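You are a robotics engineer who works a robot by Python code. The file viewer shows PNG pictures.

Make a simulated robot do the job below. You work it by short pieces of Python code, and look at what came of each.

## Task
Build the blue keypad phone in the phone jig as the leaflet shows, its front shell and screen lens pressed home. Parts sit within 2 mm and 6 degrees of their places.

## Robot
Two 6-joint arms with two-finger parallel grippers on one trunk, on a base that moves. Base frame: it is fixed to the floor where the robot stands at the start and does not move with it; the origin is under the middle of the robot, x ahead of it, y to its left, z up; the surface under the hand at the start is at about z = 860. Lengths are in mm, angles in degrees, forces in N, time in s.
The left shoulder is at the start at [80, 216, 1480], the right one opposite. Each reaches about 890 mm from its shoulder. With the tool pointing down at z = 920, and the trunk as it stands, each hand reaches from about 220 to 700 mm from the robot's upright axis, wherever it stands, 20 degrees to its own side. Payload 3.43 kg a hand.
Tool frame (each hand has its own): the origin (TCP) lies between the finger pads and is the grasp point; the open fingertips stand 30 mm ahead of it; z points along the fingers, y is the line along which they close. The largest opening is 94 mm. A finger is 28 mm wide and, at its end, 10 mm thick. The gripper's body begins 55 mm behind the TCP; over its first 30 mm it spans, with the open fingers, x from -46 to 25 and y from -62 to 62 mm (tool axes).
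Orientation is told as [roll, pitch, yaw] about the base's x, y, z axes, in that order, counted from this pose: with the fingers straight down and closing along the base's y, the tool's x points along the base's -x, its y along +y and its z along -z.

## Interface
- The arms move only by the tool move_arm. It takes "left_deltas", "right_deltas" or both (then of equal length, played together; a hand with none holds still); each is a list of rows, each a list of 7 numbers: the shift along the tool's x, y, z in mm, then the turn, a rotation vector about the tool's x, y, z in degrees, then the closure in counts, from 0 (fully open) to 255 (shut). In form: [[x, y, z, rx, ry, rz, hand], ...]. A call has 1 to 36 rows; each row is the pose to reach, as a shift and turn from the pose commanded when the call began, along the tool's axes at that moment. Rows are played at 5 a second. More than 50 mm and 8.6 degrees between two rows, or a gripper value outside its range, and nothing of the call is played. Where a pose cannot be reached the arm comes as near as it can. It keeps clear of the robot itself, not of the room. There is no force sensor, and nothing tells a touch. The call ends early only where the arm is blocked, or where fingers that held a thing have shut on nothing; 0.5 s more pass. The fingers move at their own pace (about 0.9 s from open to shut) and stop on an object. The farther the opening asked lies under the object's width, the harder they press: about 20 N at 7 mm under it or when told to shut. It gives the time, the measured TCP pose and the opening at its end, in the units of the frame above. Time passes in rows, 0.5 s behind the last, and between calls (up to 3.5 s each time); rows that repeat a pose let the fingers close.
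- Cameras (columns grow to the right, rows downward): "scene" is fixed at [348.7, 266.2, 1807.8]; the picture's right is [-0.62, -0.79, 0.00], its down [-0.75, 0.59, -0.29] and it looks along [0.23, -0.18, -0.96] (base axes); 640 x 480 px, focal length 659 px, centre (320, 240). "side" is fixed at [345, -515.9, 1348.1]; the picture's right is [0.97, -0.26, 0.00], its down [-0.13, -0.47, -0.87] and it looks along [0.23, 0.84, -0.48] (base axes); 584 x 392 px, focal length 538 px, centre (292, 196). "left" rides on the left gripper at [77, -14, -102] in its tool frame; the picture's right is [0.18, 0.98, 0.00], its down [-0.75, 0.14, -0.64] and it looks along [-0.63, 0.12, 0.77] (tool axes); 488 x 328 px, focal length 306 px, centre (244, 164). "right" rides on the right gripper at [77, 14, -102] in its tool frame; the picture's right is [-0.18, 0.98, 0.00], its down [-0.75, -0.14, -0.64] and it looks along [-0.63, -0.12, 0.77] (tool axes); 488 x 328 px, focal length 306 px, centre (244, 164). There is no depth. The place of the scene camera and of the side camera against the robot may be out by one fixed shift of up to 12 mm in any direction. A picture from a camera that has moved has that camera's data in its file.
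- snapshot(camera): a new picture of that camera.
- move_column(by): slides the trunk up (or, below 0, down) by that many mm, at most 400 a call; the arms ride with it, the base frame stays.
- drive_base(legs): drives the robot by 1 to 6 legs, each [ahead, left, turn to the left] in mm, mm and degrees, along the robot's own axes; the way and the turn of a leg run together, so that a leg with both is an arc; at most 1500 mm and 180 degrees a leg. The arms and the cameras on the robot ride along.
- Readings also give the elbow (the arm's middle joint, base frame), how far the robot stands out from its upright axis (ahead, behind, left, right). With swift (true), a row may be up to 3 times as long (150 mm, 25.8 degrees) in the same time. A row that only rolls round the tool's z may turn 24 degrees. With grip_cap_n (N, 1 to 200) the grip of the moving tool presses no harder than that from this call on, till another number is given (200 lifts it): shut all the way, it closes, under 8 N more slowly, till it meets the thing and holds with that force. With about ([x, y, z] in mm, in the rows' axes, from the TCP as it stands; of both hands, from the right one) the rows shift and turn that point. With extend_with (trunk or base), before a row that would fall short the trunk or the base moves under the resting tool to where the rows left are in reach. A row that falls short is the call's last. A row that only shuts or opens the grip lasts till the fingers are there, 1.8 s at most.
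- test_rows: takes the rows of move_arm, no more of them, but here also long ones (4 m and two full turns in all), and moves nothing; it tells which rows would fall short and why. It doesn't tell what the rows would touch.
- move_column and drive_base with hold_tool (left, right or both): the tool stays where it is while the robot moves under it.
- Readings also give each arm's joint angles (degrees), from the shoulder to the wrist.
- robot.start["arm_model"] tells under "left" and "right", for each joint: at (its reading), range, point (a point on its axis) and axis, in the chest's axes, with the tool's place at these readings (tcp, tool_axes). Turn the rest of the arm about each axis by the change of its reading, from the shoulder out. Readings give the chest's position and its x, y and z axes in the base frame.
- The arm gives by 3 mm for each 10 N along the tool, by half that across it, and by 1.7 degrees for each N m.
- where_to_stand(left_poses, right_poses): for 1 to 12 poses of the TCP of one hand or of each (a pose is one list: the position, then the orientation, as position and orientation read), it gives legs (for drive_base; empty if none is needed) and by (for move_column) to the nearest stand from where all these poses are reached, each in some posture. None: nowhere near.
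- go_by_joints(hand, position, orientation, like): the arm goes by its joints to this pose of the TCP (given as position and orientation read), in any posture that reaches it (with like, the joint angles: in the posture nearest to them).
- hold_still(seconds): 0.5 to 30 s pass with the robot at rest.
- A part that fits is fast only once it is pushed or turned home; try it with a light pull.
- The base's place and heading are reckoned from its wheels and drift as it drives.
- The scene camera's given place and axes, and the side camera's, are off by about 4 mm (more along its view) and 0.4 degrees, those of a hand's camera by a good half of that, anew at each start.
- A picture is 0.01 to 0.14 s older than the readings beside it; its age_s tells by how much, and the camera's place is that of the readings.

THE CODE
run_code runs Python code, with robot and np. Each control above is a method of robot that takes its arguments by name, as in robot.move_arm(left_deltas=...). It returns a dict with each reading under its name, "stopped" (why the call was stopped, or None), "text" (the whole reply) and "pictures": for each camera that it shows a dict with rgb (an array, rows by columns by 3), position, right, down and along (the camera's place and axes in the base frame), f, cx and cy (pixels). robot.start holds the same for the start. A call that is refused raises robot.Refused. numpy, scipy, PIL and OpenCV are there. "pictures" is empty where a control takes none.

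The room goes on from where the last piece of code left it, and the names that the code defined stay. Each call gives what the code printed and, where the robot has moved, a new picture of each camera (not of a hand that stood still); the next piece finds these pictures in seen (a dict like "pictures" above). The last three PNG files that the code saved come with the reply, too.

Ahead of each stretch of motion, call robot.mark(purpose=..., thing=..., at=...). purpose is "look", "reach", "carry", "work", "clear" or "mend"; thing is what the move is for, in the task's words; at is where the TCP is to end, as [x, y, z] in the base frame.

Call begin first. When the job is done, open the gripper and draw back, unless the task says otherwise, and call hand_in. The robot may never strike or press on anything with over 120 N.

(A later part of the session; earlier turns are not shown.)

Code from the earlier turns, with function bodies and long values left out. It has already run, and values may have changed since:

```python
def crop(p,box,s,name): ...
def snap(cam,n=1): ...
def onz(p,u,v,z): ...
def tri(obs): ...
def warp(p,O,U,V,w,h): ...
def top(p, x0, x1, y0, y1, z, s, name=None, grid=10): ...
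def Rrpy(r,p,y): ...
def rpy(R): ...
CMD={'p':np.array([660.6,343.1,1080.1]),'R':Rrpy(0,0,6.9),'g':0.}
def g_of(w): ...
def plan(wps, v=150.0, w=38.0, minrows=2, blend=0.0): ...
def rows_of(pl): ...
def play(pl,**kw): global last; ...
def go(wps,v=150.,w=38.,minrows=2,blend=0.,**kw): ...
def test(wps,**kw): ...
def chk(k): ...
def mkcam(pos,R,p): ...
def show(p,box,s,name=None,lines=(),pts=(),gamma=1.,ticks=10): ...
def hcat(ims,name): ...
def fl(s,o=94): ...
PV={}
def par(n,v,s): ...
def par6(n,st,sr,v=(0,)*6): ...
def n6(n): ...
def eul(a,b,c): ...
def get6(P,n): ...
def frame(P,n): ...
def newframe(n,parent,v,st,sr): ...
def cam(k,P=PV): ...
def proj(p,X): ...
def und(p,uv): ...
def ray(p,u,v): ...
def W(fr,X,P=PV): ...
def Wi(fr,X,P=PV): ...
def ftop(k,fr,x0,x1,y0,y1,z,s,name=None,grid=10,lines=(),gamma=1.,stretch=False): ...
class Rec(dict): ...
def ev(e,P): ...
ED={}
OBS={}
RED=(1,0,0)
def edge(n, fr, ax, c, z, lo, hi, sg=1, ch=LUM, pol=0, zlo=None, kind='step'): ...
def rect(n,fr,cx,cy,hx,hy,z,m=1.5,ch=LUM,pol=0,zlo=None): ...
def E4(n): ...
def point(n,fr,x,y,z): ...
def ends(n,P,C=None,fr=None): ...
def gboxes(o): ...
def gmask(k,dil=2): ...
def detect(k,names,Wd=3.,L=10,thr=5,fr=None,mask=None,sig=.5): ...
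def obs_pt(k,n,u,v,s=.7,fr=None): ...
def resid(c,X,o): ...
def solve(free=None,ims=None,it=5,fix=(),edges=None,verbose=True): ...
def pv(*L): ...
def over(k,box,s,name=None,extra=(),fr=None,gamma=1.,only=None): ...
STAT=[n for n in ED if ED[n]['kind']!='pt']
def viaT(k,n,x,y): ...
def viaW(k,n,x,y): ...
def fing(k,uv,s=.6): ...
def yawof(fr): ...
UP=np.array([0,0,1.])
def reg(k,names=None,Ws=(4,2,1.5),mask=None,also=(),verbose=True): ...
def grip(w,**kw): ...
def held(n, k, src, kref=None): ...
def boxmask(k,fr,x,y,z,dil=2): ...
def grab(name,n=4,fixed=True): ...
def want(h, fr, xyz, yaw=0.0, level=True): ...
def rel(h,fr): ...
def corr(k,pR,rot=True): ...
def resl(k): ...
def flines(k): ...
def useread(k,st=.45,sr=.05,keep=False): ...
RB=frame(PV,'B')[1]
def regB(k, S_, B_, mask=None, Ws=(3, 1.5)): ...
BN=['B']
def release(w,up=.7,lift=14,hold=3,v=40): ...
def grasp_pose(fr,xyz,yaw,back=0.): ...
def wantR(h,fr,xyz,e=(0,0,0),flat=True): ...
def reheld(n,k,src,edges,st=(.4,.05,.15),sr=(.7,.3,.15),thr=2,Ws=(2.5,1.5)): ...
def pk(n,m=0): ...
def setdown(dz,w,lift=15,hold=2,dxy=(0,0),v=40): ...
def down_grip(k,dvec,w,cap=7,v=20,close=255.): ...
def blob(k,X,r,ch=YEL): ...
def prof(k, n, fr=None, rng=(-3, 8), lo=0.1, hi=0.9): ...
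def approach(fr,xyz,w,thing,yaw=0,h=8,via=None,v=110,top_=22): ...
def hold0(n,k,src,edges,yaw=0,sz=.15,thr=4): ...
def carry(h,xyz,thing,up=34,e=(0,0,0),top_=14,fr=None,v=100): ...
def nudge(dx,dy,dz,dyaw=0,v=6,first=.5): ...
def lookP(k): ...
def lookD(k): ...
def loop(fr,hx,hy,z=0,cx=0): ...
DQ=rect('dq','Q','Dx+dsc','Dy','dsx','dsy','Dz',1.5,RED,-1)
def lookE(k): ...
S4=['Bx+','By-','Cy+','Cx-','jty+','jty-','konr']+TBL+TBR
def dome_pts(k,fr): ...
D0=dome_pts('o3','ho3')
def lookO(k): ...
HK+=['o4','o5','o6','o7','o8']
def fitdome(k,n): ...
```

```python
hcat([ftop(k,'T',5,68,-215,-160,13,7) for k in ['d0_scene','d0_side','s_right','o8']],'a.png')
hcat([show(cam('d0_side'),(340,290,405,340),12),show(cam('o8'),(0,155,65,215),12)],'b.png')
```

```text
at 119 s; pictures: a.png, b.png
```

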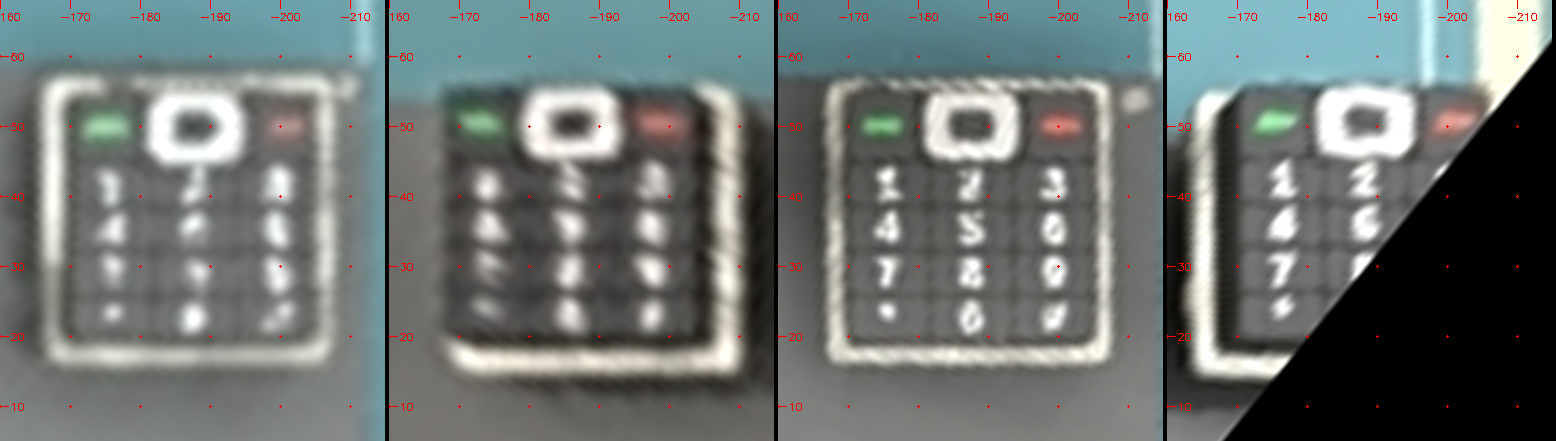

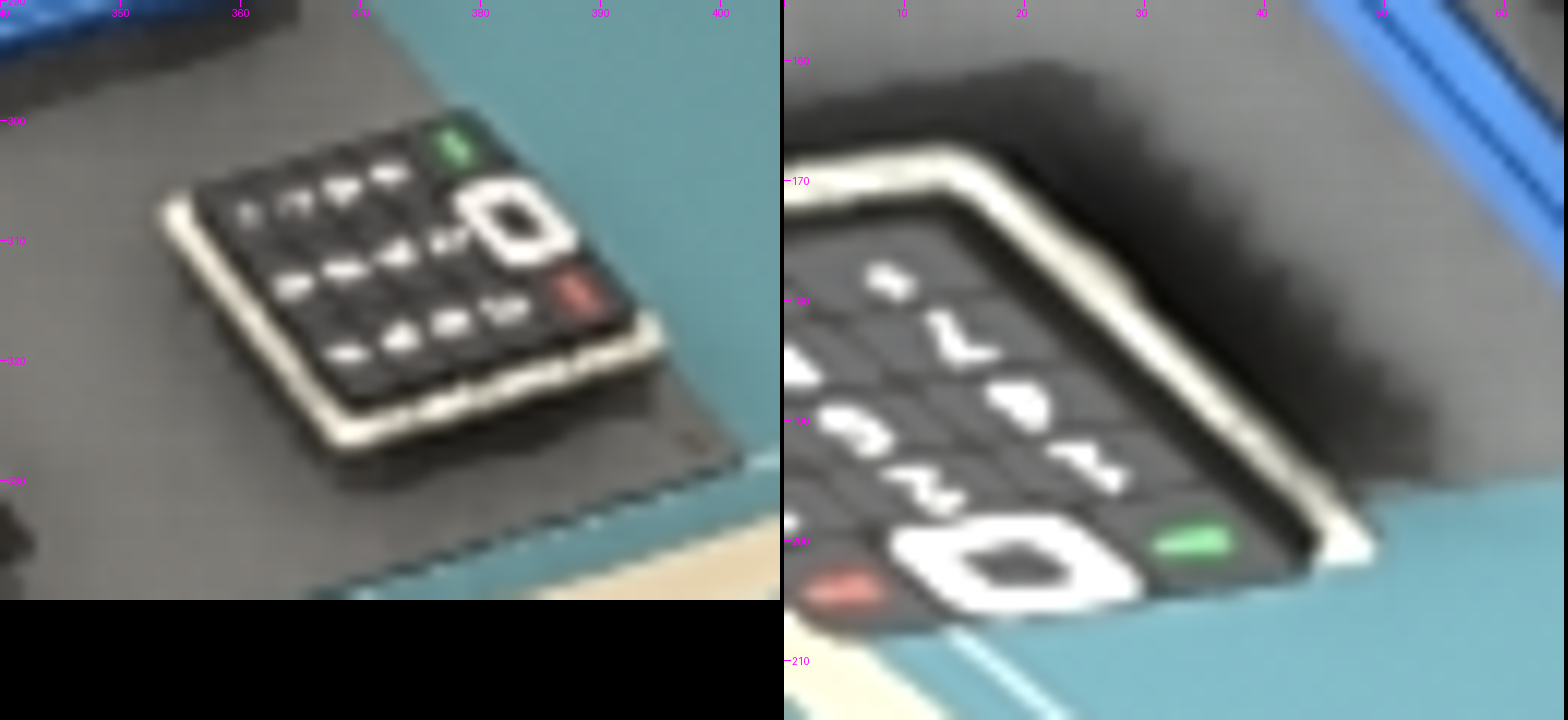

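```python
newframe('KP','T',[37,-187.3,13.8,0,0,0],[2,2,2],[.1,.1,1])
for n,v in dict(yF=20.3,yK=18,yH=3.5,ync=13,ynx=4.8,yny=6.8).items(): par(n,v,1)
KF=rect('yf','KP',0,0,'yF','yF','-yH',3,RED,1);KK=rect('yk','KP',0,0,'yK','yK',0,3,RED,-1,'-yH');KN=rect('yn','KP','ync',0,'ynx','yny',0,3,RED,1)
KIm=['d0_scene','d0_side','s_right','o8']
for Wd in(2,1.2):
    for k in ['d0_scene','s_right']: detect(k,KF+KK+KN,Wd,thr=10)
    detect('d0_side',['yfx-','yfy-','ykx-','yky-']+KN,Wd,thr=10);detect('o8',['yfx-','yfy+','ykx-','yky+']+KN,Wd,thr=10)
    solve(['KP','y*'],KIm)
pv('KP','y*')
approach('KP',[0,0,-2.4],49,'keypad',h=8,top_=16,via=[(CMD['p']+[0,-10,3],None,None)]);grab('k1')
SK=['Ax-','Ly-','My-','Cx+','jty-']
reg('k1',SK+KF+KK+KN,also=['KP'],verbose=False,Ws=(2,1.5,1.2));HK.append('k1');solve(['KP','y*','i_k1'],KIm+['k1']);resl('k1');pv('KP','y*','i_k1');print(rel('KP','@k1'))
over('k1',(0,0,488,250),3,'a.png');
```

```text
n 429 med 0.084 p90 0.32 step 0.006
n 430 med 0.083 p90 0.32 step 0.001
KP: .x=37.03(0.08) .y=-187.46(0.07) .z=13.79(0.16) .rx=-0.04(0.10) .ry=-0.01(0.10) .rz=0.06(0.26)
y*: yF=20.58(0.07) yK=17.92(0.08) yH=3.19(0.19) ync=12.73(0.19) ynx=4.83(0.15) yny=6.74(0.16)
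t 121.7 cmd [587.92 -22.74 909.21] [0.   0.   7.37] read [587.4, -24.7, 910.3] [-0.3, 0.0, 7.5] open 49.0 j [23.1, 6.4, 0.0, 88.8, -0.3, -95.1, -23.8] trunk 29.0  
n 484 med 0.09 p90 0.33 step 0.0
k1 {'Ax-': -0.06, 'Ly-': -0.02, 'My-': 0.08, 'Cx+': 0.16, 'yfx-': -0.15, 'yfx+': -0.42, 'yfy-': -0.23, 'yfy+': 0.28, 'ykx-': 0.13, 'ykx+': 0.07, 'yky-': 0.18, 'yky+': -0.36, 'ynx-': 0.05, 'ynx+': 0.04, 'yny-': 0.01, 'yny+': 0.13}
KP: .x=37.02(0.07) .y=-187.47(0.05) .z=13.90(0.15) .rx=-0.03(0.10) .ry=-0.00(0.10) .rz=0.06(0.15)
y*: yF=20.43(0.04) yK=18.04(0.05) yH=3.36(0.17) ync=12.71(0.14) ynx=4.83(0.10) yny=6.65(0.09)
i_k1: .x=0.09(0.12) .y=-1.23(0.07) .z=0.39(0.17) .rx=-0.28(0.05) .ry=-0.06(0.05) .rz=0.12(0.04)
[-0.49 -0.05 -5.74  0.3   0.02 -0.12]
at 122 s; pictures: scene, right, side, a.png
```

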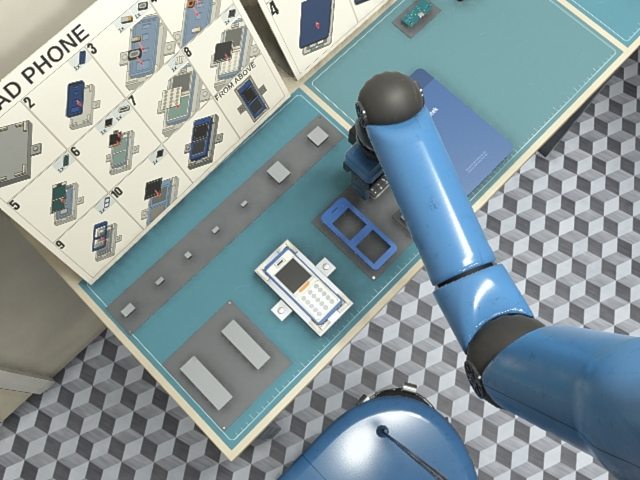

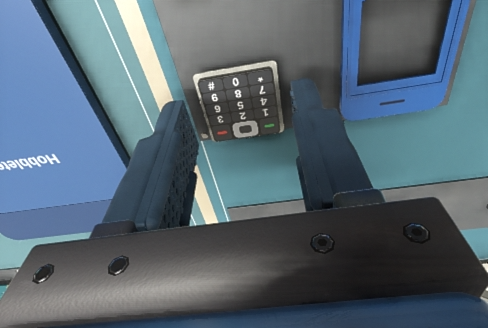

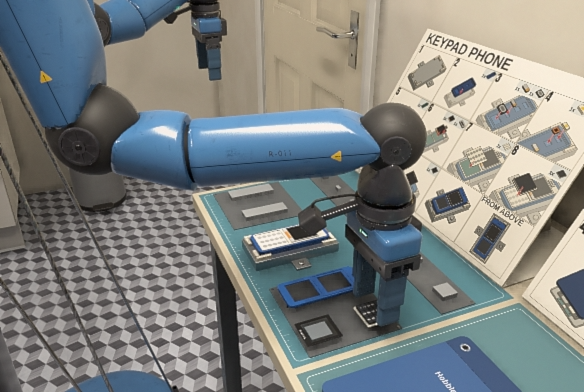

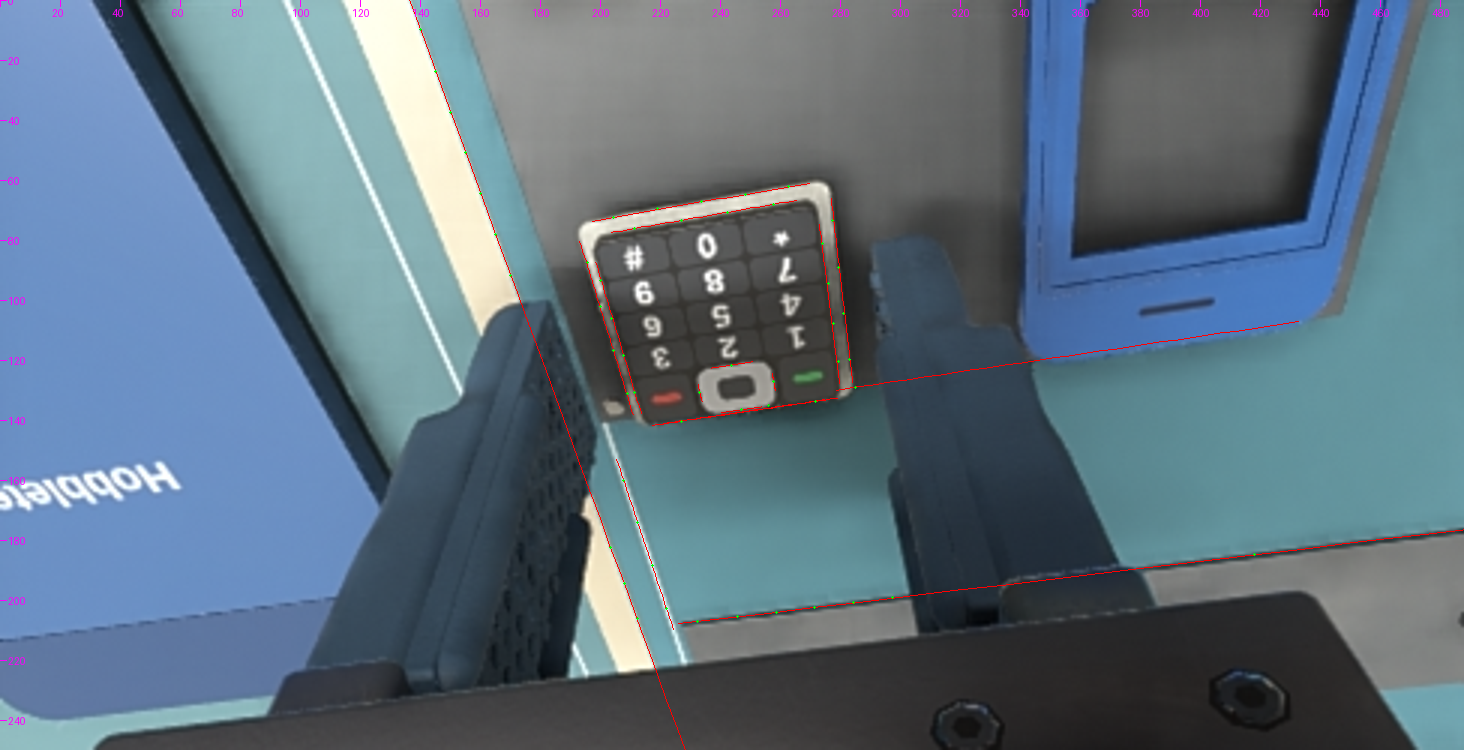

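```python
for n in['Cx+','yfx+']: OBS.pop(('k1',n),None)
down_grip('k1',[0,0,-5.74-2.2],44,close=g_of(28));grab('k2');HK.append('k2')
reg('k2',['Ax-','Ly-','My-']);print(rel('KP','@k2'))
KE=['yfx-','ykx-','ykx+','yky-','yky+']+KN
hold0('hk2','k2','KP',KE,sz=.2)
over('k2',(170,50,320,160),6,'a.png');
```

```text
t 124.0 cmd [587.92 -22.78 901.27] [0.   0.   7.37] read [587.7, -24.1, 901.7] [-0.3, 0.1, 7.5] open 35.9 j [23.1, 6.5, 0.0, 87.1, -0.3, -93.6, -23.8] trunk 29.0  
n 10 med 0.059 p90 0.12 step 0.0
i_k2: .x=-0.32(0.45) .y=-1.26(0.13) .z=0.16(0.24) .rx=-0.31(0.05) .ry=0.05(0.05) .rz=0.12(0.04)
[-0.02 -0.06  2.43  0.31 -0.1  -0.11]
hk2: .x=0.15(0.11) .y=-0.10(0.13) .z=2.48(0.20) .rx=0.00(0.76) .ry=-0.85(0.42) .rz=0.07(0.35)
k2 {'Ly-': -0.13, 'My-': 0.05, 'yfx-': -0.2, 'ykx-': 0.16, 'ykx+': 0.04, 'ynx-': 0.12, 'ynx+': -0.05, 'yny-': 0.01, 'yny+': 0.04}
at 124 s; pictures: scene, right, side, a.png
```

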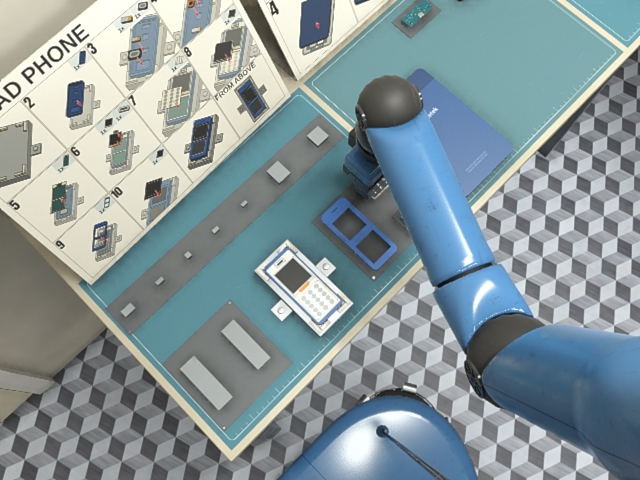

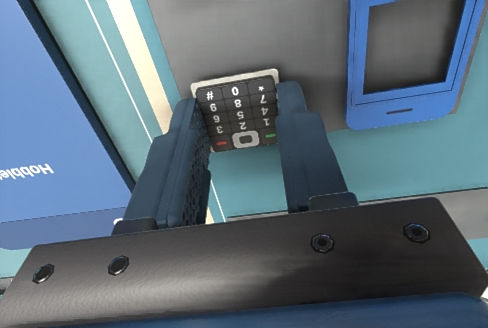

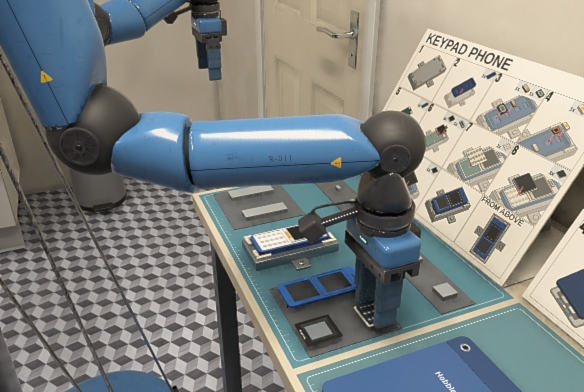

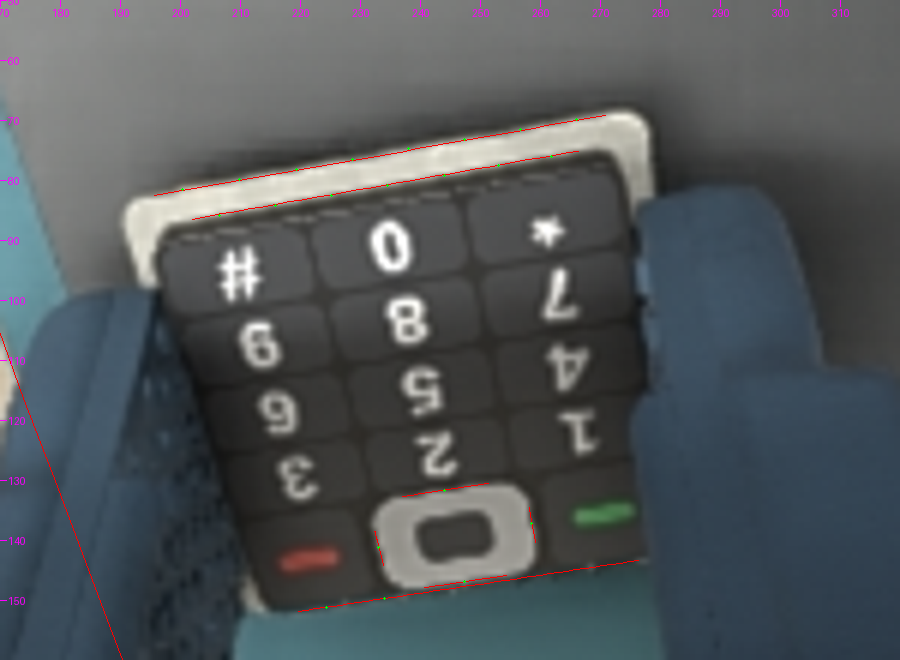

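```python
par('hk2.ry',-.1,.15);par('hk2.y',0,.05);par('hk2.rz',0,.1);solve(['hk2'],['k2']);pv('hk2')
carry('hk2',[-29.32,0,6.7],'keypad',up=34)
Q5=['qtx-','qty-','qty+','qtx+']+DQ
def lookK(k):
    grab(k);newframe('h'+k,'@'+k,[PV[a] for a in n6('hk2')],(.3,.05,.08),(.3,.3,.1))
    for Wd in(2,1.3): detect(k,['ykx-','ykx+']+KN,Wd,fr='h'+k);solve(['h'+k],[k],verbose=False)
    pv('h'+k);regB(k,S4,Q5,mask=boxmask(k,'h'+k,(-20.2,20.2),(-20.2,20.2),(-4.5,-1),0));print('=>',rel('h'+k,BN[0]))
lookK('k3');resl('k3')
over('k3',(150,20,330,180),6,'a.png');
```

```text
n 31 med 0.132 p90 0.29 step 0.0
hk2: .x=0.07(0.10) .y=-0.02(0.05) .z=2.61(0.18) .rx=-0.36(0.56) .ry=-0.18(0.14) .rz=-0.01(0.10)
t 127.6 cmd [494.43 157.11 920.24] [ 0.04 -0.    7.48] read [493.9, 155.4, 920.9] [0.1, -0.1, 7.4] open 35.9 j [-6.3, -9.7, 0.0, 108.1, 0.2, -98.5, 5.7] trunk 29.0  
hk3: .x=0.13(0.07) .y=-0.03(0.05) .z=2.61(0.08) .rx=-0.30(0.28) .ry=-0.20(0.24) .rz=-0.03(0.10)
n 82 med 0.067 p90 0.19 step 0.0
i_k3: .x=-0.83(0.09) .y=-1.36(0.07) .z=0.50(0.09) .rx=0.07(0.04) .ry=-0.07(0.04) .rz=-0.04(0.03)
shell [-0.2   0.25  0.15] tip in shell [-29.7    0.23   4.54   0.06  -0.08  -0.01]
=> [-29.57   0.2    7.15  -0.24  -0.28  -0.04]
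k3 {'ykx-': -0.01, 'ykx+': 0.06, 'ynx-': 0.13, 'ynx+': -0.16, 'yny-': 0.05, 'yny+': 0.18, 'Bx+': 0.13, 'By-': 0.16, 'Cy+': 0.04, 'Cx-': -0.01, 'jty+': -0.45, 'konr': -0.09, 'tbl': 0.01, 'tbln': -0.13, 'qtx-': 0.05, 'qty-': -0.01, 'qty+': 0.01, 'dqx-': -0.03, 'dqx+': -0.07, 'dqy-': 0.0}
at 128 s; pictures: scene, right, side, a.png
```

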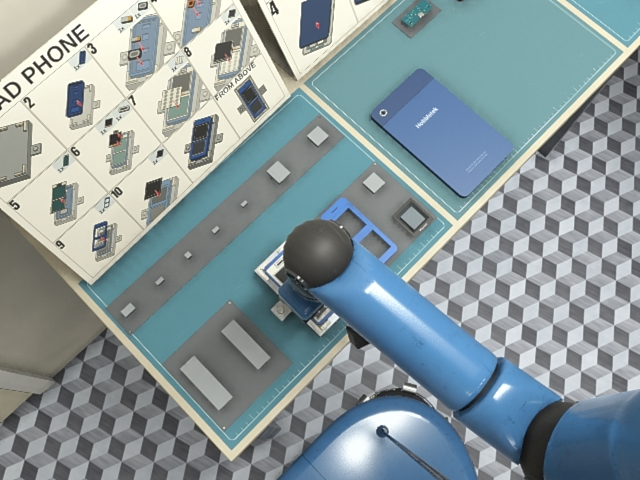

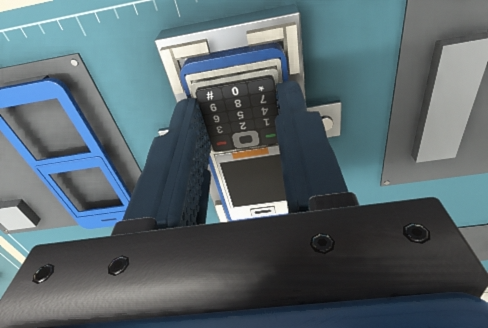

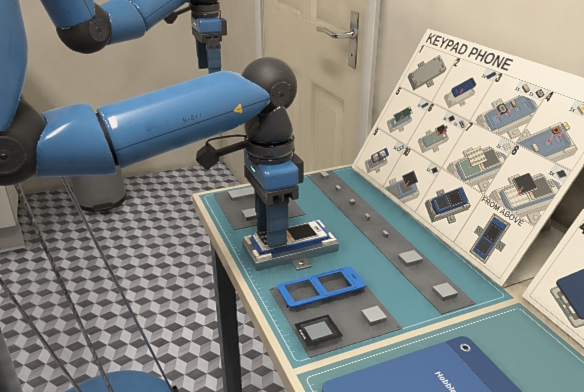

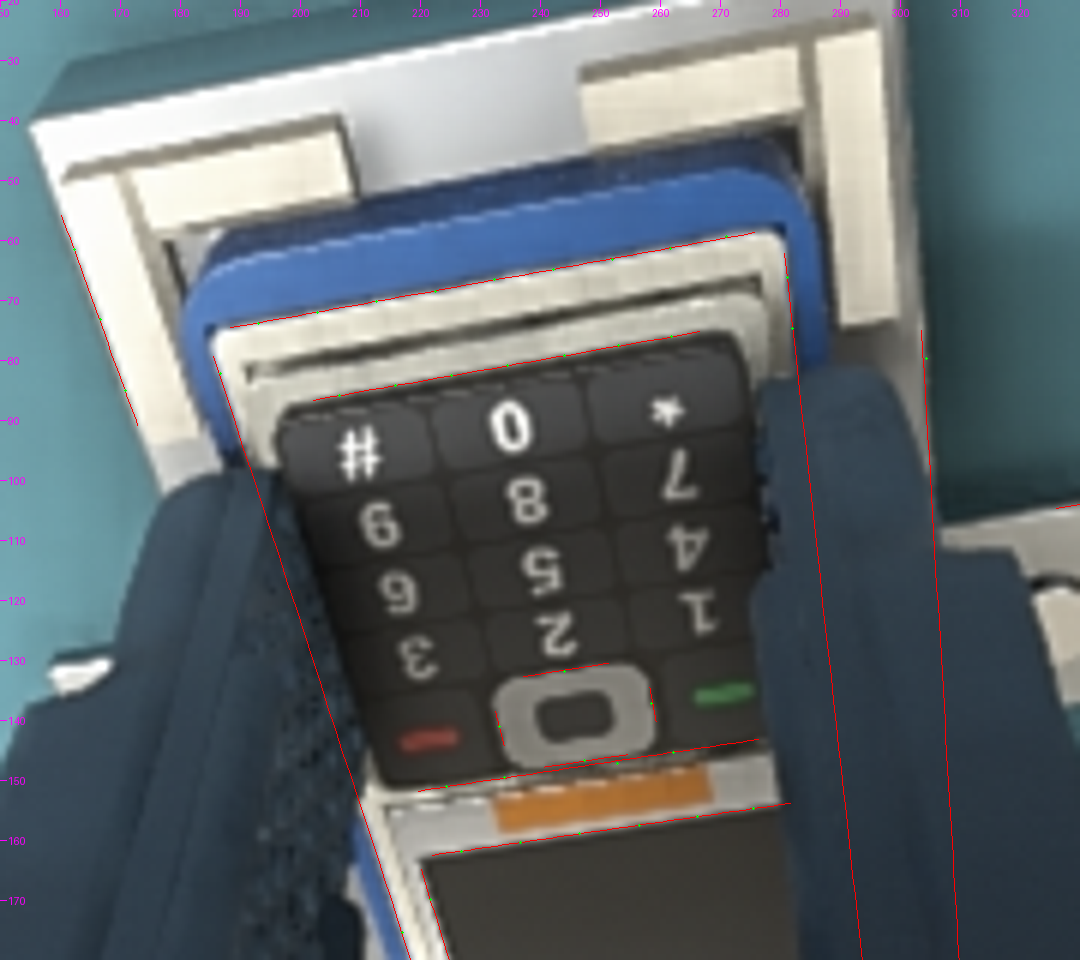

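```python
nudge(0,-.05,-2.3,0);lookK('k4')
```

```text
t 128.6 cmd [494.43 157.06 917.94] [ 0.04 -0.    7.48] read [493.9, 155.8, 918.5] [0.1, -0.1, 7.5] open 35.9 j [-6.2, -9.6, 0.0, 107.5, 0.2, -98.0, 5.7] trunk 29.0  
hk4: .x=0.15(0.07) .y=-0.03(0.05) .z=2.62(0.08) .rx=-0.32(0.28) .ry=-0.28(0.24) .rz=-0.02(0.10)
n 85 med 0.061 p90 0.17 step 0.0
i_k4: .x=-0.53(0.09) .y=-1.26(0.07) .z=-0.20(0.09) .rx=0.07(0.04) .ry=-0.07(0.05) .rz=0.02(0.03)
shell [-0.23  0.26  0.18] tip in shell [-29.37   0.25   1.54   0.06  -0.08   0.02]
=> [-29.22   0.22   4.16  -0.25  -0.35  -0.  ]
at 129 s; pictures: scene, right, side
```

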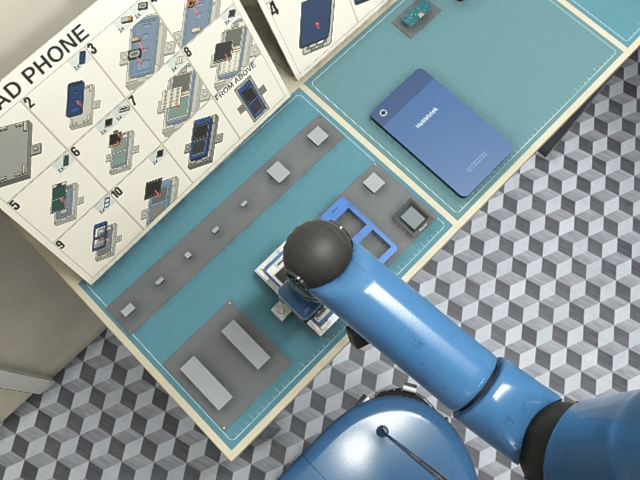

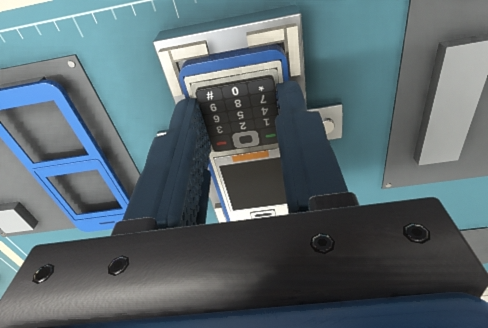

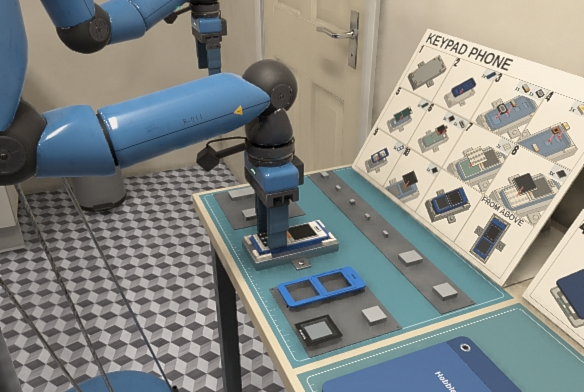

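```python
nudge(-.05,-.1,-1.1,0);lookK('k5')
```

```text
t 129.3 cmd [494.4  156.96 916.84] [ 0.04 -0.    7.48] read [493.9, 155.4, 917.0] [0.1, -0.1, 7.5] open 35.9 j [-6.2, -9.6, 0.0, 107.3, 0.2, -97.7, 5.7] trunk 29.0  
hk5: .x=0.14(0.07) .y=-0.03(0.05) .z=2.62(0.08) .rx=-0.32(0.28) .ry=-0.24(0.24) .rz=-0.02(0.10)
n 71 med 0.078 p90 0.19 step 0.0
i_k5: .x=-0.45(0.10) .y=-1.12(0.07) .z=-0.30(0.09) .rx=0.09(0.04) .ry=-0.09(0.05) .rz=0.01(0.04)
shell [-0.27  0.27  0.17] tip in shell [-29.27   0.28   0.34   0.08  -0.1    0.01]
=> [-29.13   0.25   2.95  -0.24  -0.34  -0.01]
at 129 s; pictures: scene, side
```

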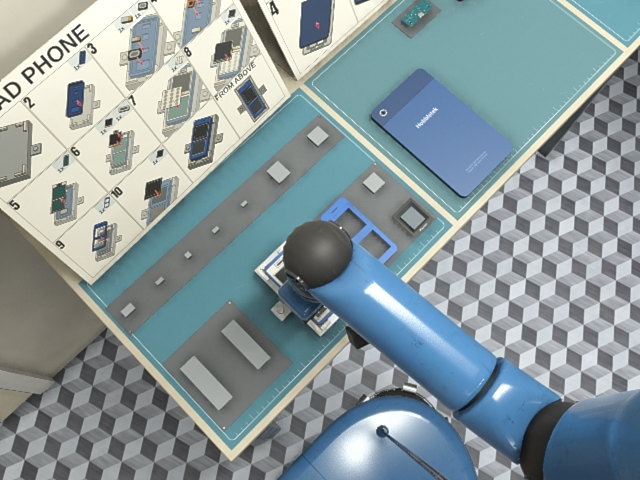

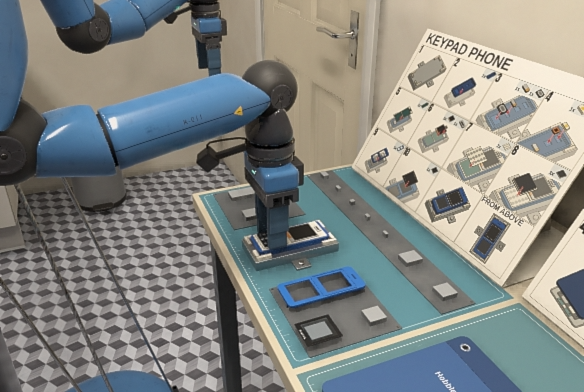

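```python
robot.mark(purpose='clear',thing='keypad',at=(CMD['p']+15*UP).tolist())
release(43,up=0,lift=15,hold=2);grab('k6');HK+=['k3','k4','k5','k6']
regB('k6',S4,Q5)
newframe('Kp',BN[0],[-29.2,0.2,3,0,0,0],[.5,.5,1],[2,2,.5])
for Wd in(2,1.3): detect('k6',KK+KN,Wd,fr='Kp');solve(['Kp'],['k6'])
pv('Kp')
hcat([over('k6',(150,10,330,170),5.5),show(cam('k3'),(0,60,140,240),5)],'a.png')
hcat([ftop(k,'T',-70,62,-145,-80,15,4.8) for k in ['s_scene','d0_side','k1','k3','a6']],'b.png')
hcat([show(cam('d0_side'),(270,258,372,315),10),show(cam('d0_side'),(285,305,350,355),9)],'c.png')
```

```text
t 131.1 cmd [494.4  156.96 931.84] [ 0.04 -0.    7.48] read [492.8, 155.5, 932.1] [0.1, -0.1, 7.5] open 43.0 j [-6.3, -9.6, 0.0, 110.1, 0.2, -100.6, 5.8] trunk 29.0  
n 83 med 0.066 p90 0.18 step 0.0
i_k6: .x=-0.97(0.10) .y=-0.90(0.08) .z=0.25(0.09) .rx=0.08(0.04) .ry=-0.08(0.04) .rz=0.01(0.03)
shell [-0.23  0.31  0.15] tip in shell [-29.8    0.52  15.89   0.07  -0.09   0.03]
n 108 med 0.068 p90 0.18 step 0.001
n 108 med 0.067 p90 0.18 step 0.001
Kp: .x=-29.70(0.19) .y=-0.13(0.06) .z=3.85(0.39) .rx=-0.32(0.82) .ry=-0.03(0.54) .rz=-0.05(0.26)
at 131 s; pictures: scene, right, side, a.png, b.png, c.png
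```

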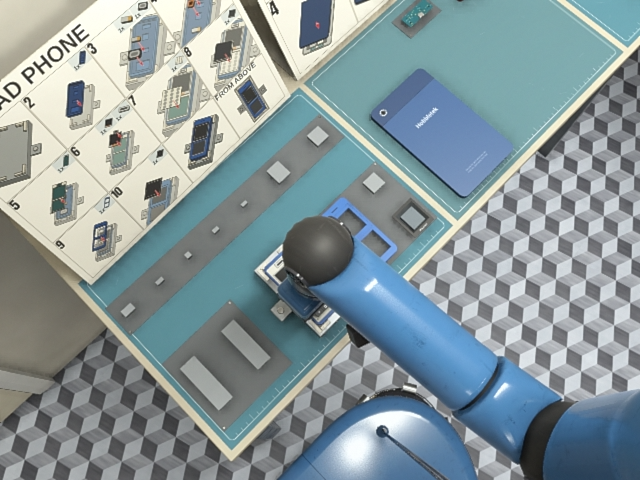

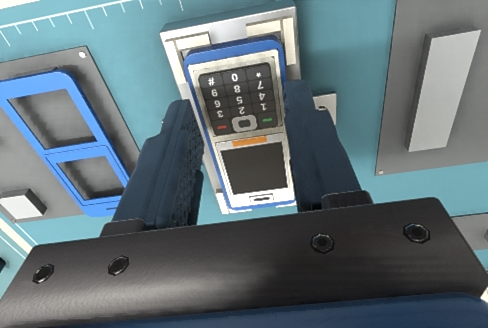

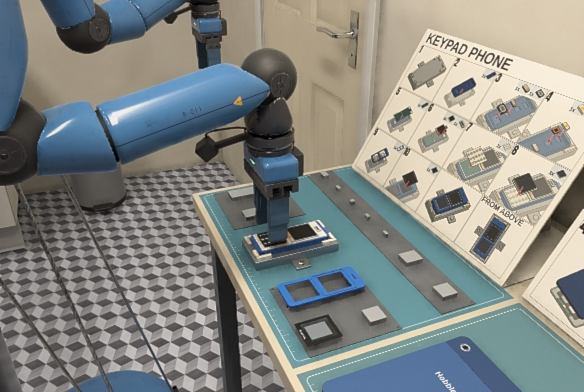

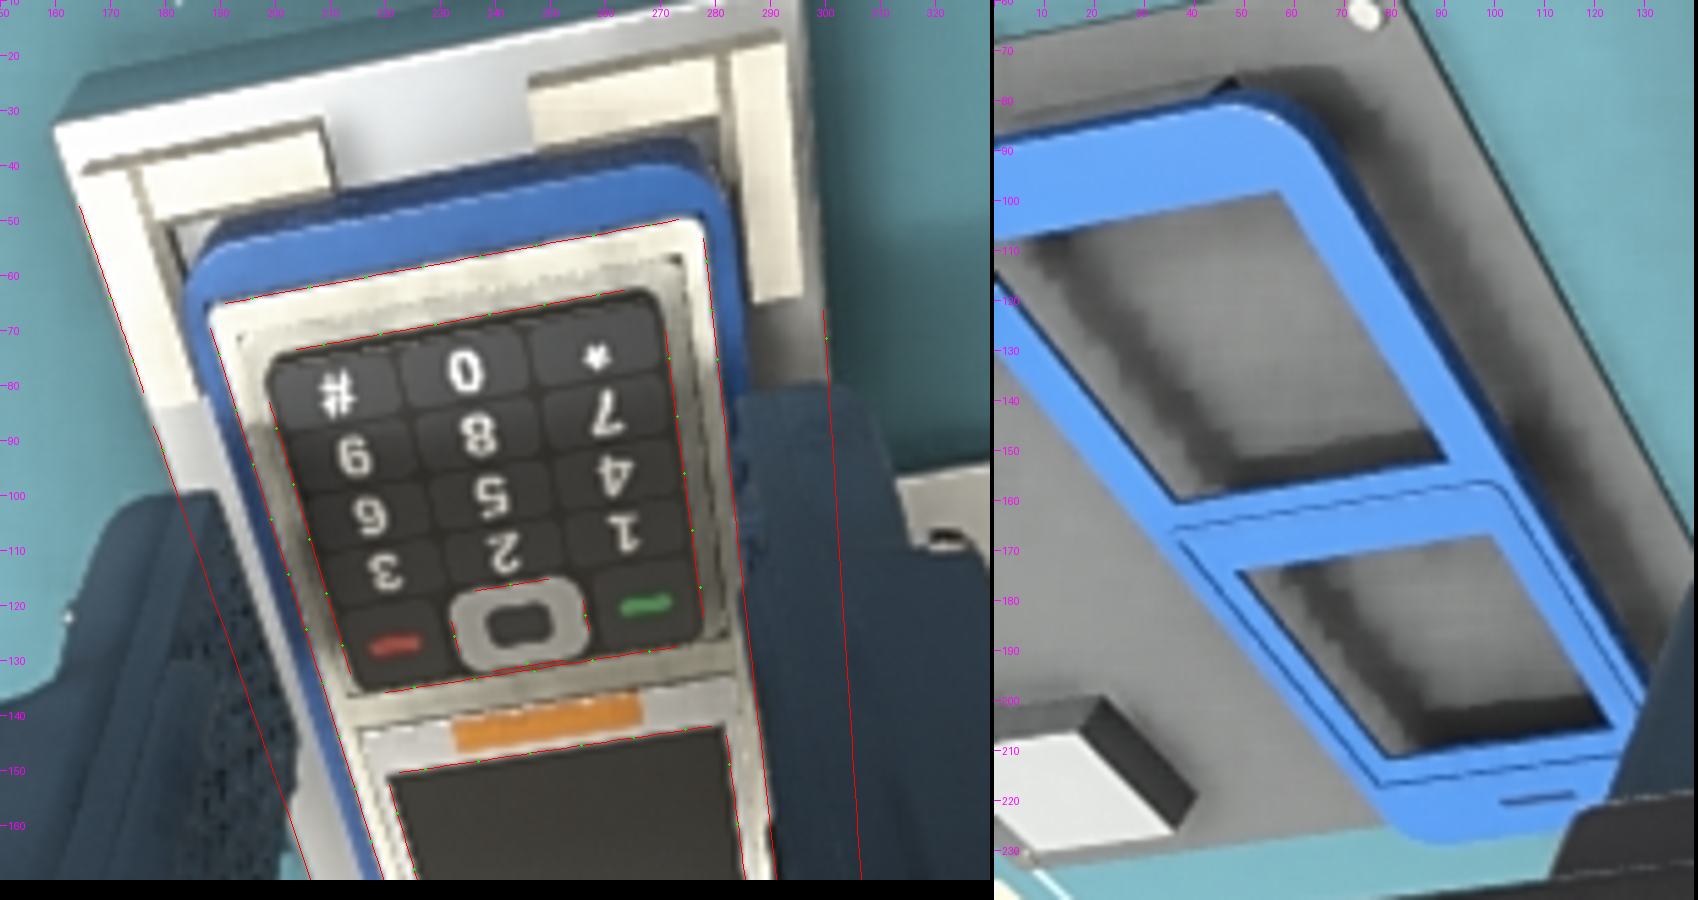

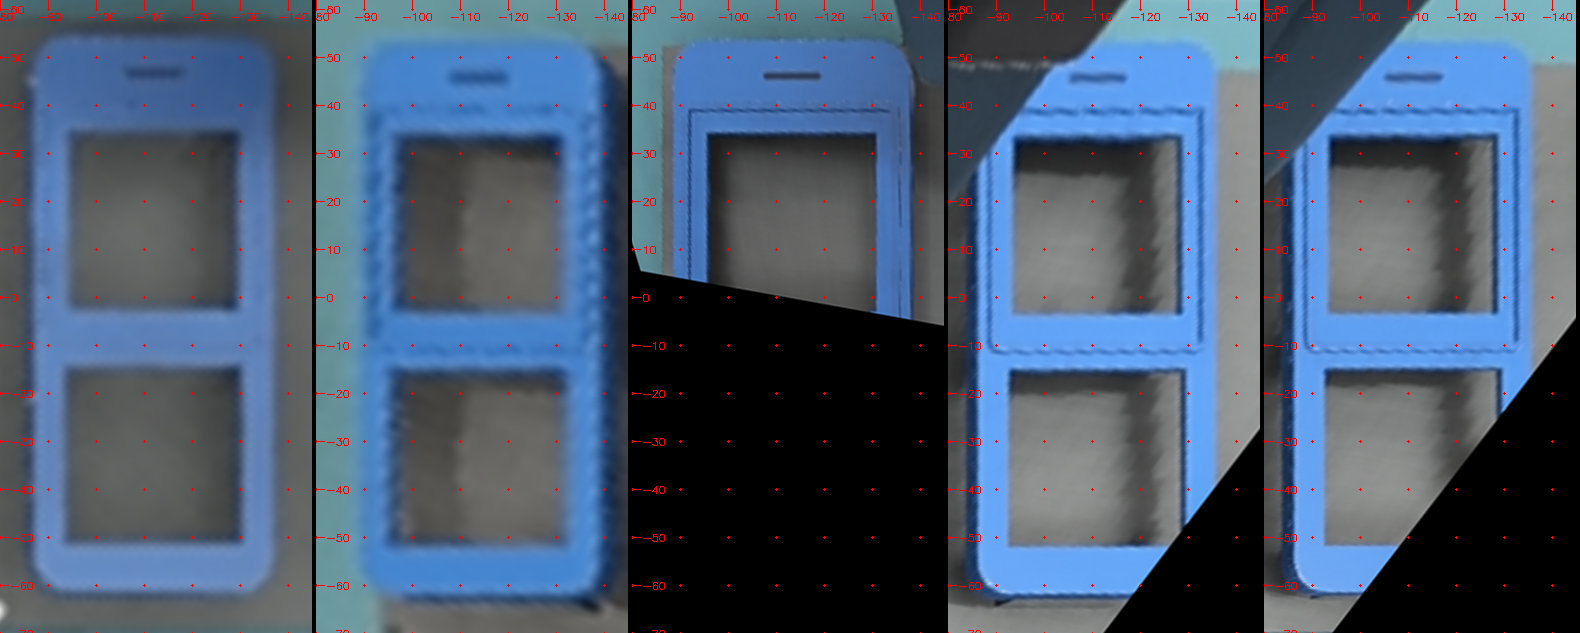

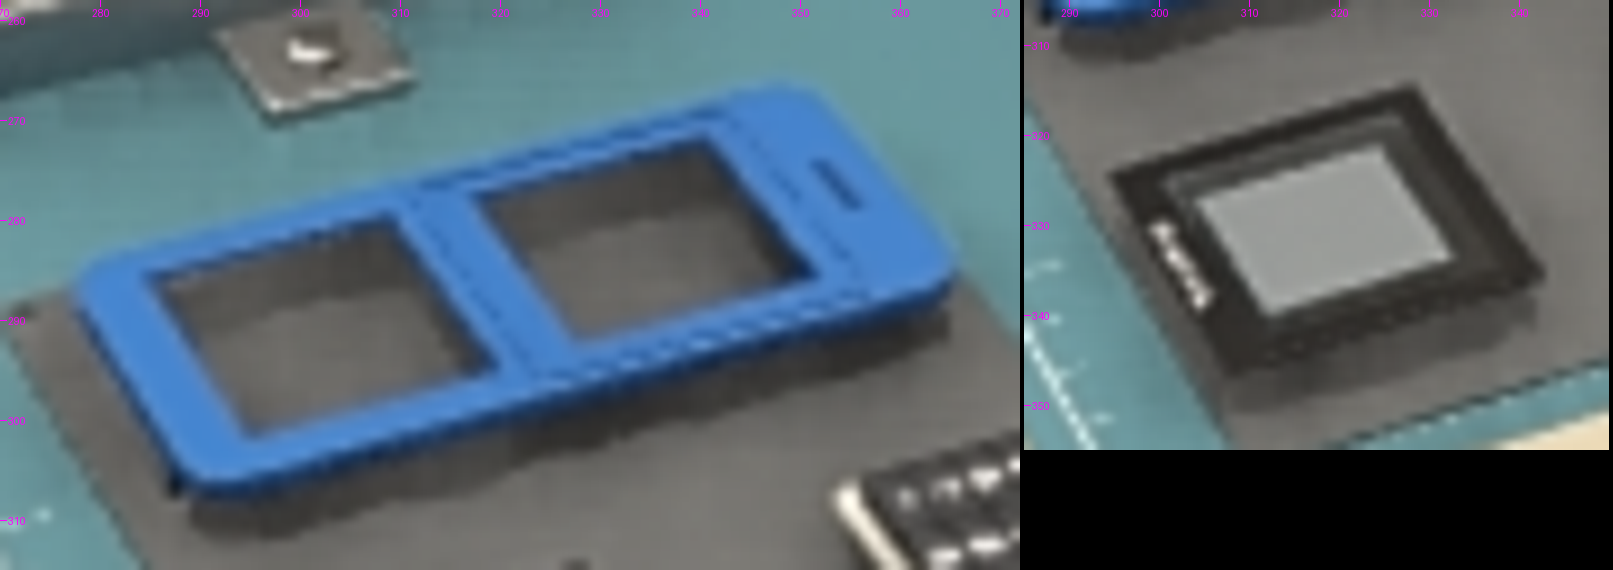

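```python
newframe('FS','T',[-3.7,-112.2,13.5,0,0,0],[2,2,2],[.3,.3,1])
for n,v in dict(gL=58,gW=25,gkc=-29.3,gkx=18.4,gky=18.4,gdc=20,gdx=18.8,gdy=17.8,gdz=-.5,glc=18.3,glx=25,gly=22,glz=-.2,gH=4).items(): par(n,v,1)
GT=rect('gt','FS',0,0,'gL','gW',0,9,(-.6,-.2,1),1);GK=rect('gk','FS','gkc',0,'gkx','gky',0,2,(-.5,0,1),-1);GD=rect('gd','FS','gdc',0,'gdx','gdy','gdz',2,(-.5,0,1),-1)
GL=rect('gl','FS','glc',0,'glx','gly','glz',4,(0,.5,.5),-1)
for n in GL: ED[n]['kind']='ridge'
GI=['d0_scene','d0_side','k1','k2','k3','k6','a6','l4','d6','e6','o8']
detect('d0_scene',[n for n in STAT if n in('Ax-','Cx-','Cx+','Cy+','My-','Ly-','Ly-2')],1.5,L=14);OBS.pop(('d0_scene','Ax-'),None)
for Wd in(3,1.5,1.2):
    for k in GI: detect(k,GT+GK+GD+(GL if Wd<2 and '_' not in k else []),Wd,thr=5)
    solve(['FS','g*'],GI)
pv('FS','g*')
prof('k3','gty+',rng=(-1,7),lo=0,hi=.3);prof('a6','gty+',rng=(-1,7),lo=0,hi=.3);prof('k3','gtx-',rng=(-1,7),lo=.2,hi=.7)
prof('k3','gky-',rng=(-1,5),lo=.4);prof('k3','gdy-',rng=(-1,5))
hcat([over('a6',(0,30,130,225),6),over('k1',(330,0,480,130),6)],'a.png')
hcat([show(cam('d6'),(0,20,150,180),6),show(cam('k2'),(335,0,488,140),6)],'b.png')
```

```text
n 1678 med 0.087 p90 0.32 step 0.015
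n 1829 med 0.089 p90 0.34 step 0.003
n 1831 med 0.09 p90 0.34 step 0.003
FS: .x=-3.31(0.04) .y=-112.40(0.02) .z=13.35(0.04) .rx=0.06(0.06) .ry=0.09(0.07) .rz=0.02(0.05)
g*: gL=58.08(0.05) gW=25.11(0.03) gkc=-29.34(0.05) gkx=18.61(0.03) gky=18.64(0.04) gdc=19.54(0.05) gdx=18.78(0.03) gdy=17.86(0.03) gdz=0.13(0.05) glc=18.31(0.05) glx=25.19(0.04) gly=22.31(0.03) glz=-0.46(0.05) gH=4.00
k3 gty+ -1:114,172,246 -0.5:103,154,222 0:68,113,174 0.5:36,74,126 1:25,57,102 1.5:27,54,94 2:30,53,88 2.5:33,53,83 3:42,58,82 3.5:59,70,88 4:75,82,94 4.5:83,87,93 5:83,85,88 5.5:82,83,84 6:80,81,81 6.5:78,79,79 7:77,78,78
a6 gty+ -1:116,171,242 -0.5:100,148,213 0:57,98,153 0.5:26,59,107 1:23,51,92 1.5:27,51,87 2:26,48,80 2.5:29,46,74 3:41,54,75 3.5:63,71,86 4:81,86,94 4.5:86,89,92 5:85,86,87 5.5:83,84,83 6:81,81,81 6.5:79,79,79 7:77,78,77
k3 gtx- -1:94,144,213 -0.5:76,122,187 0:58,100,159 0.5:45,82,137 1:40,72,121 1.5:41,69,112 2:49,72,109 2.5:63,81,112 3:78,93,117 3.5:91,103,121 4:101,109,123 4.5:105,111,121 5:105,110,117 5.5:104,109,112 6:103,107,109 6.5:102,105,106 7:100,103,104
k3 gky- -1:112,174,248 -0.5:101,153,217 0:56,94,143 0.5:42,65,98 1:89,101,119 1.5:131,136,143 2:135,138,139 2.5:130,132,132 3:127,129,128 3.5:125,127,126 4:123,124,124 4.5:119,121,120 5:114,115,115
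k3 gdy- -1:106,164,239 -0.5:93,142,207 0:59,97,147 0.5:45,70,106 1:74,88,109 1.5:108,115,126 2:119,123,126 2.5:117,119,120 3:114,116,115 3.5:112,113,113 4:109,110,109 4.5:104,105,105 5:97,98,98
at 131 s; pictures: a.png, b.png
```

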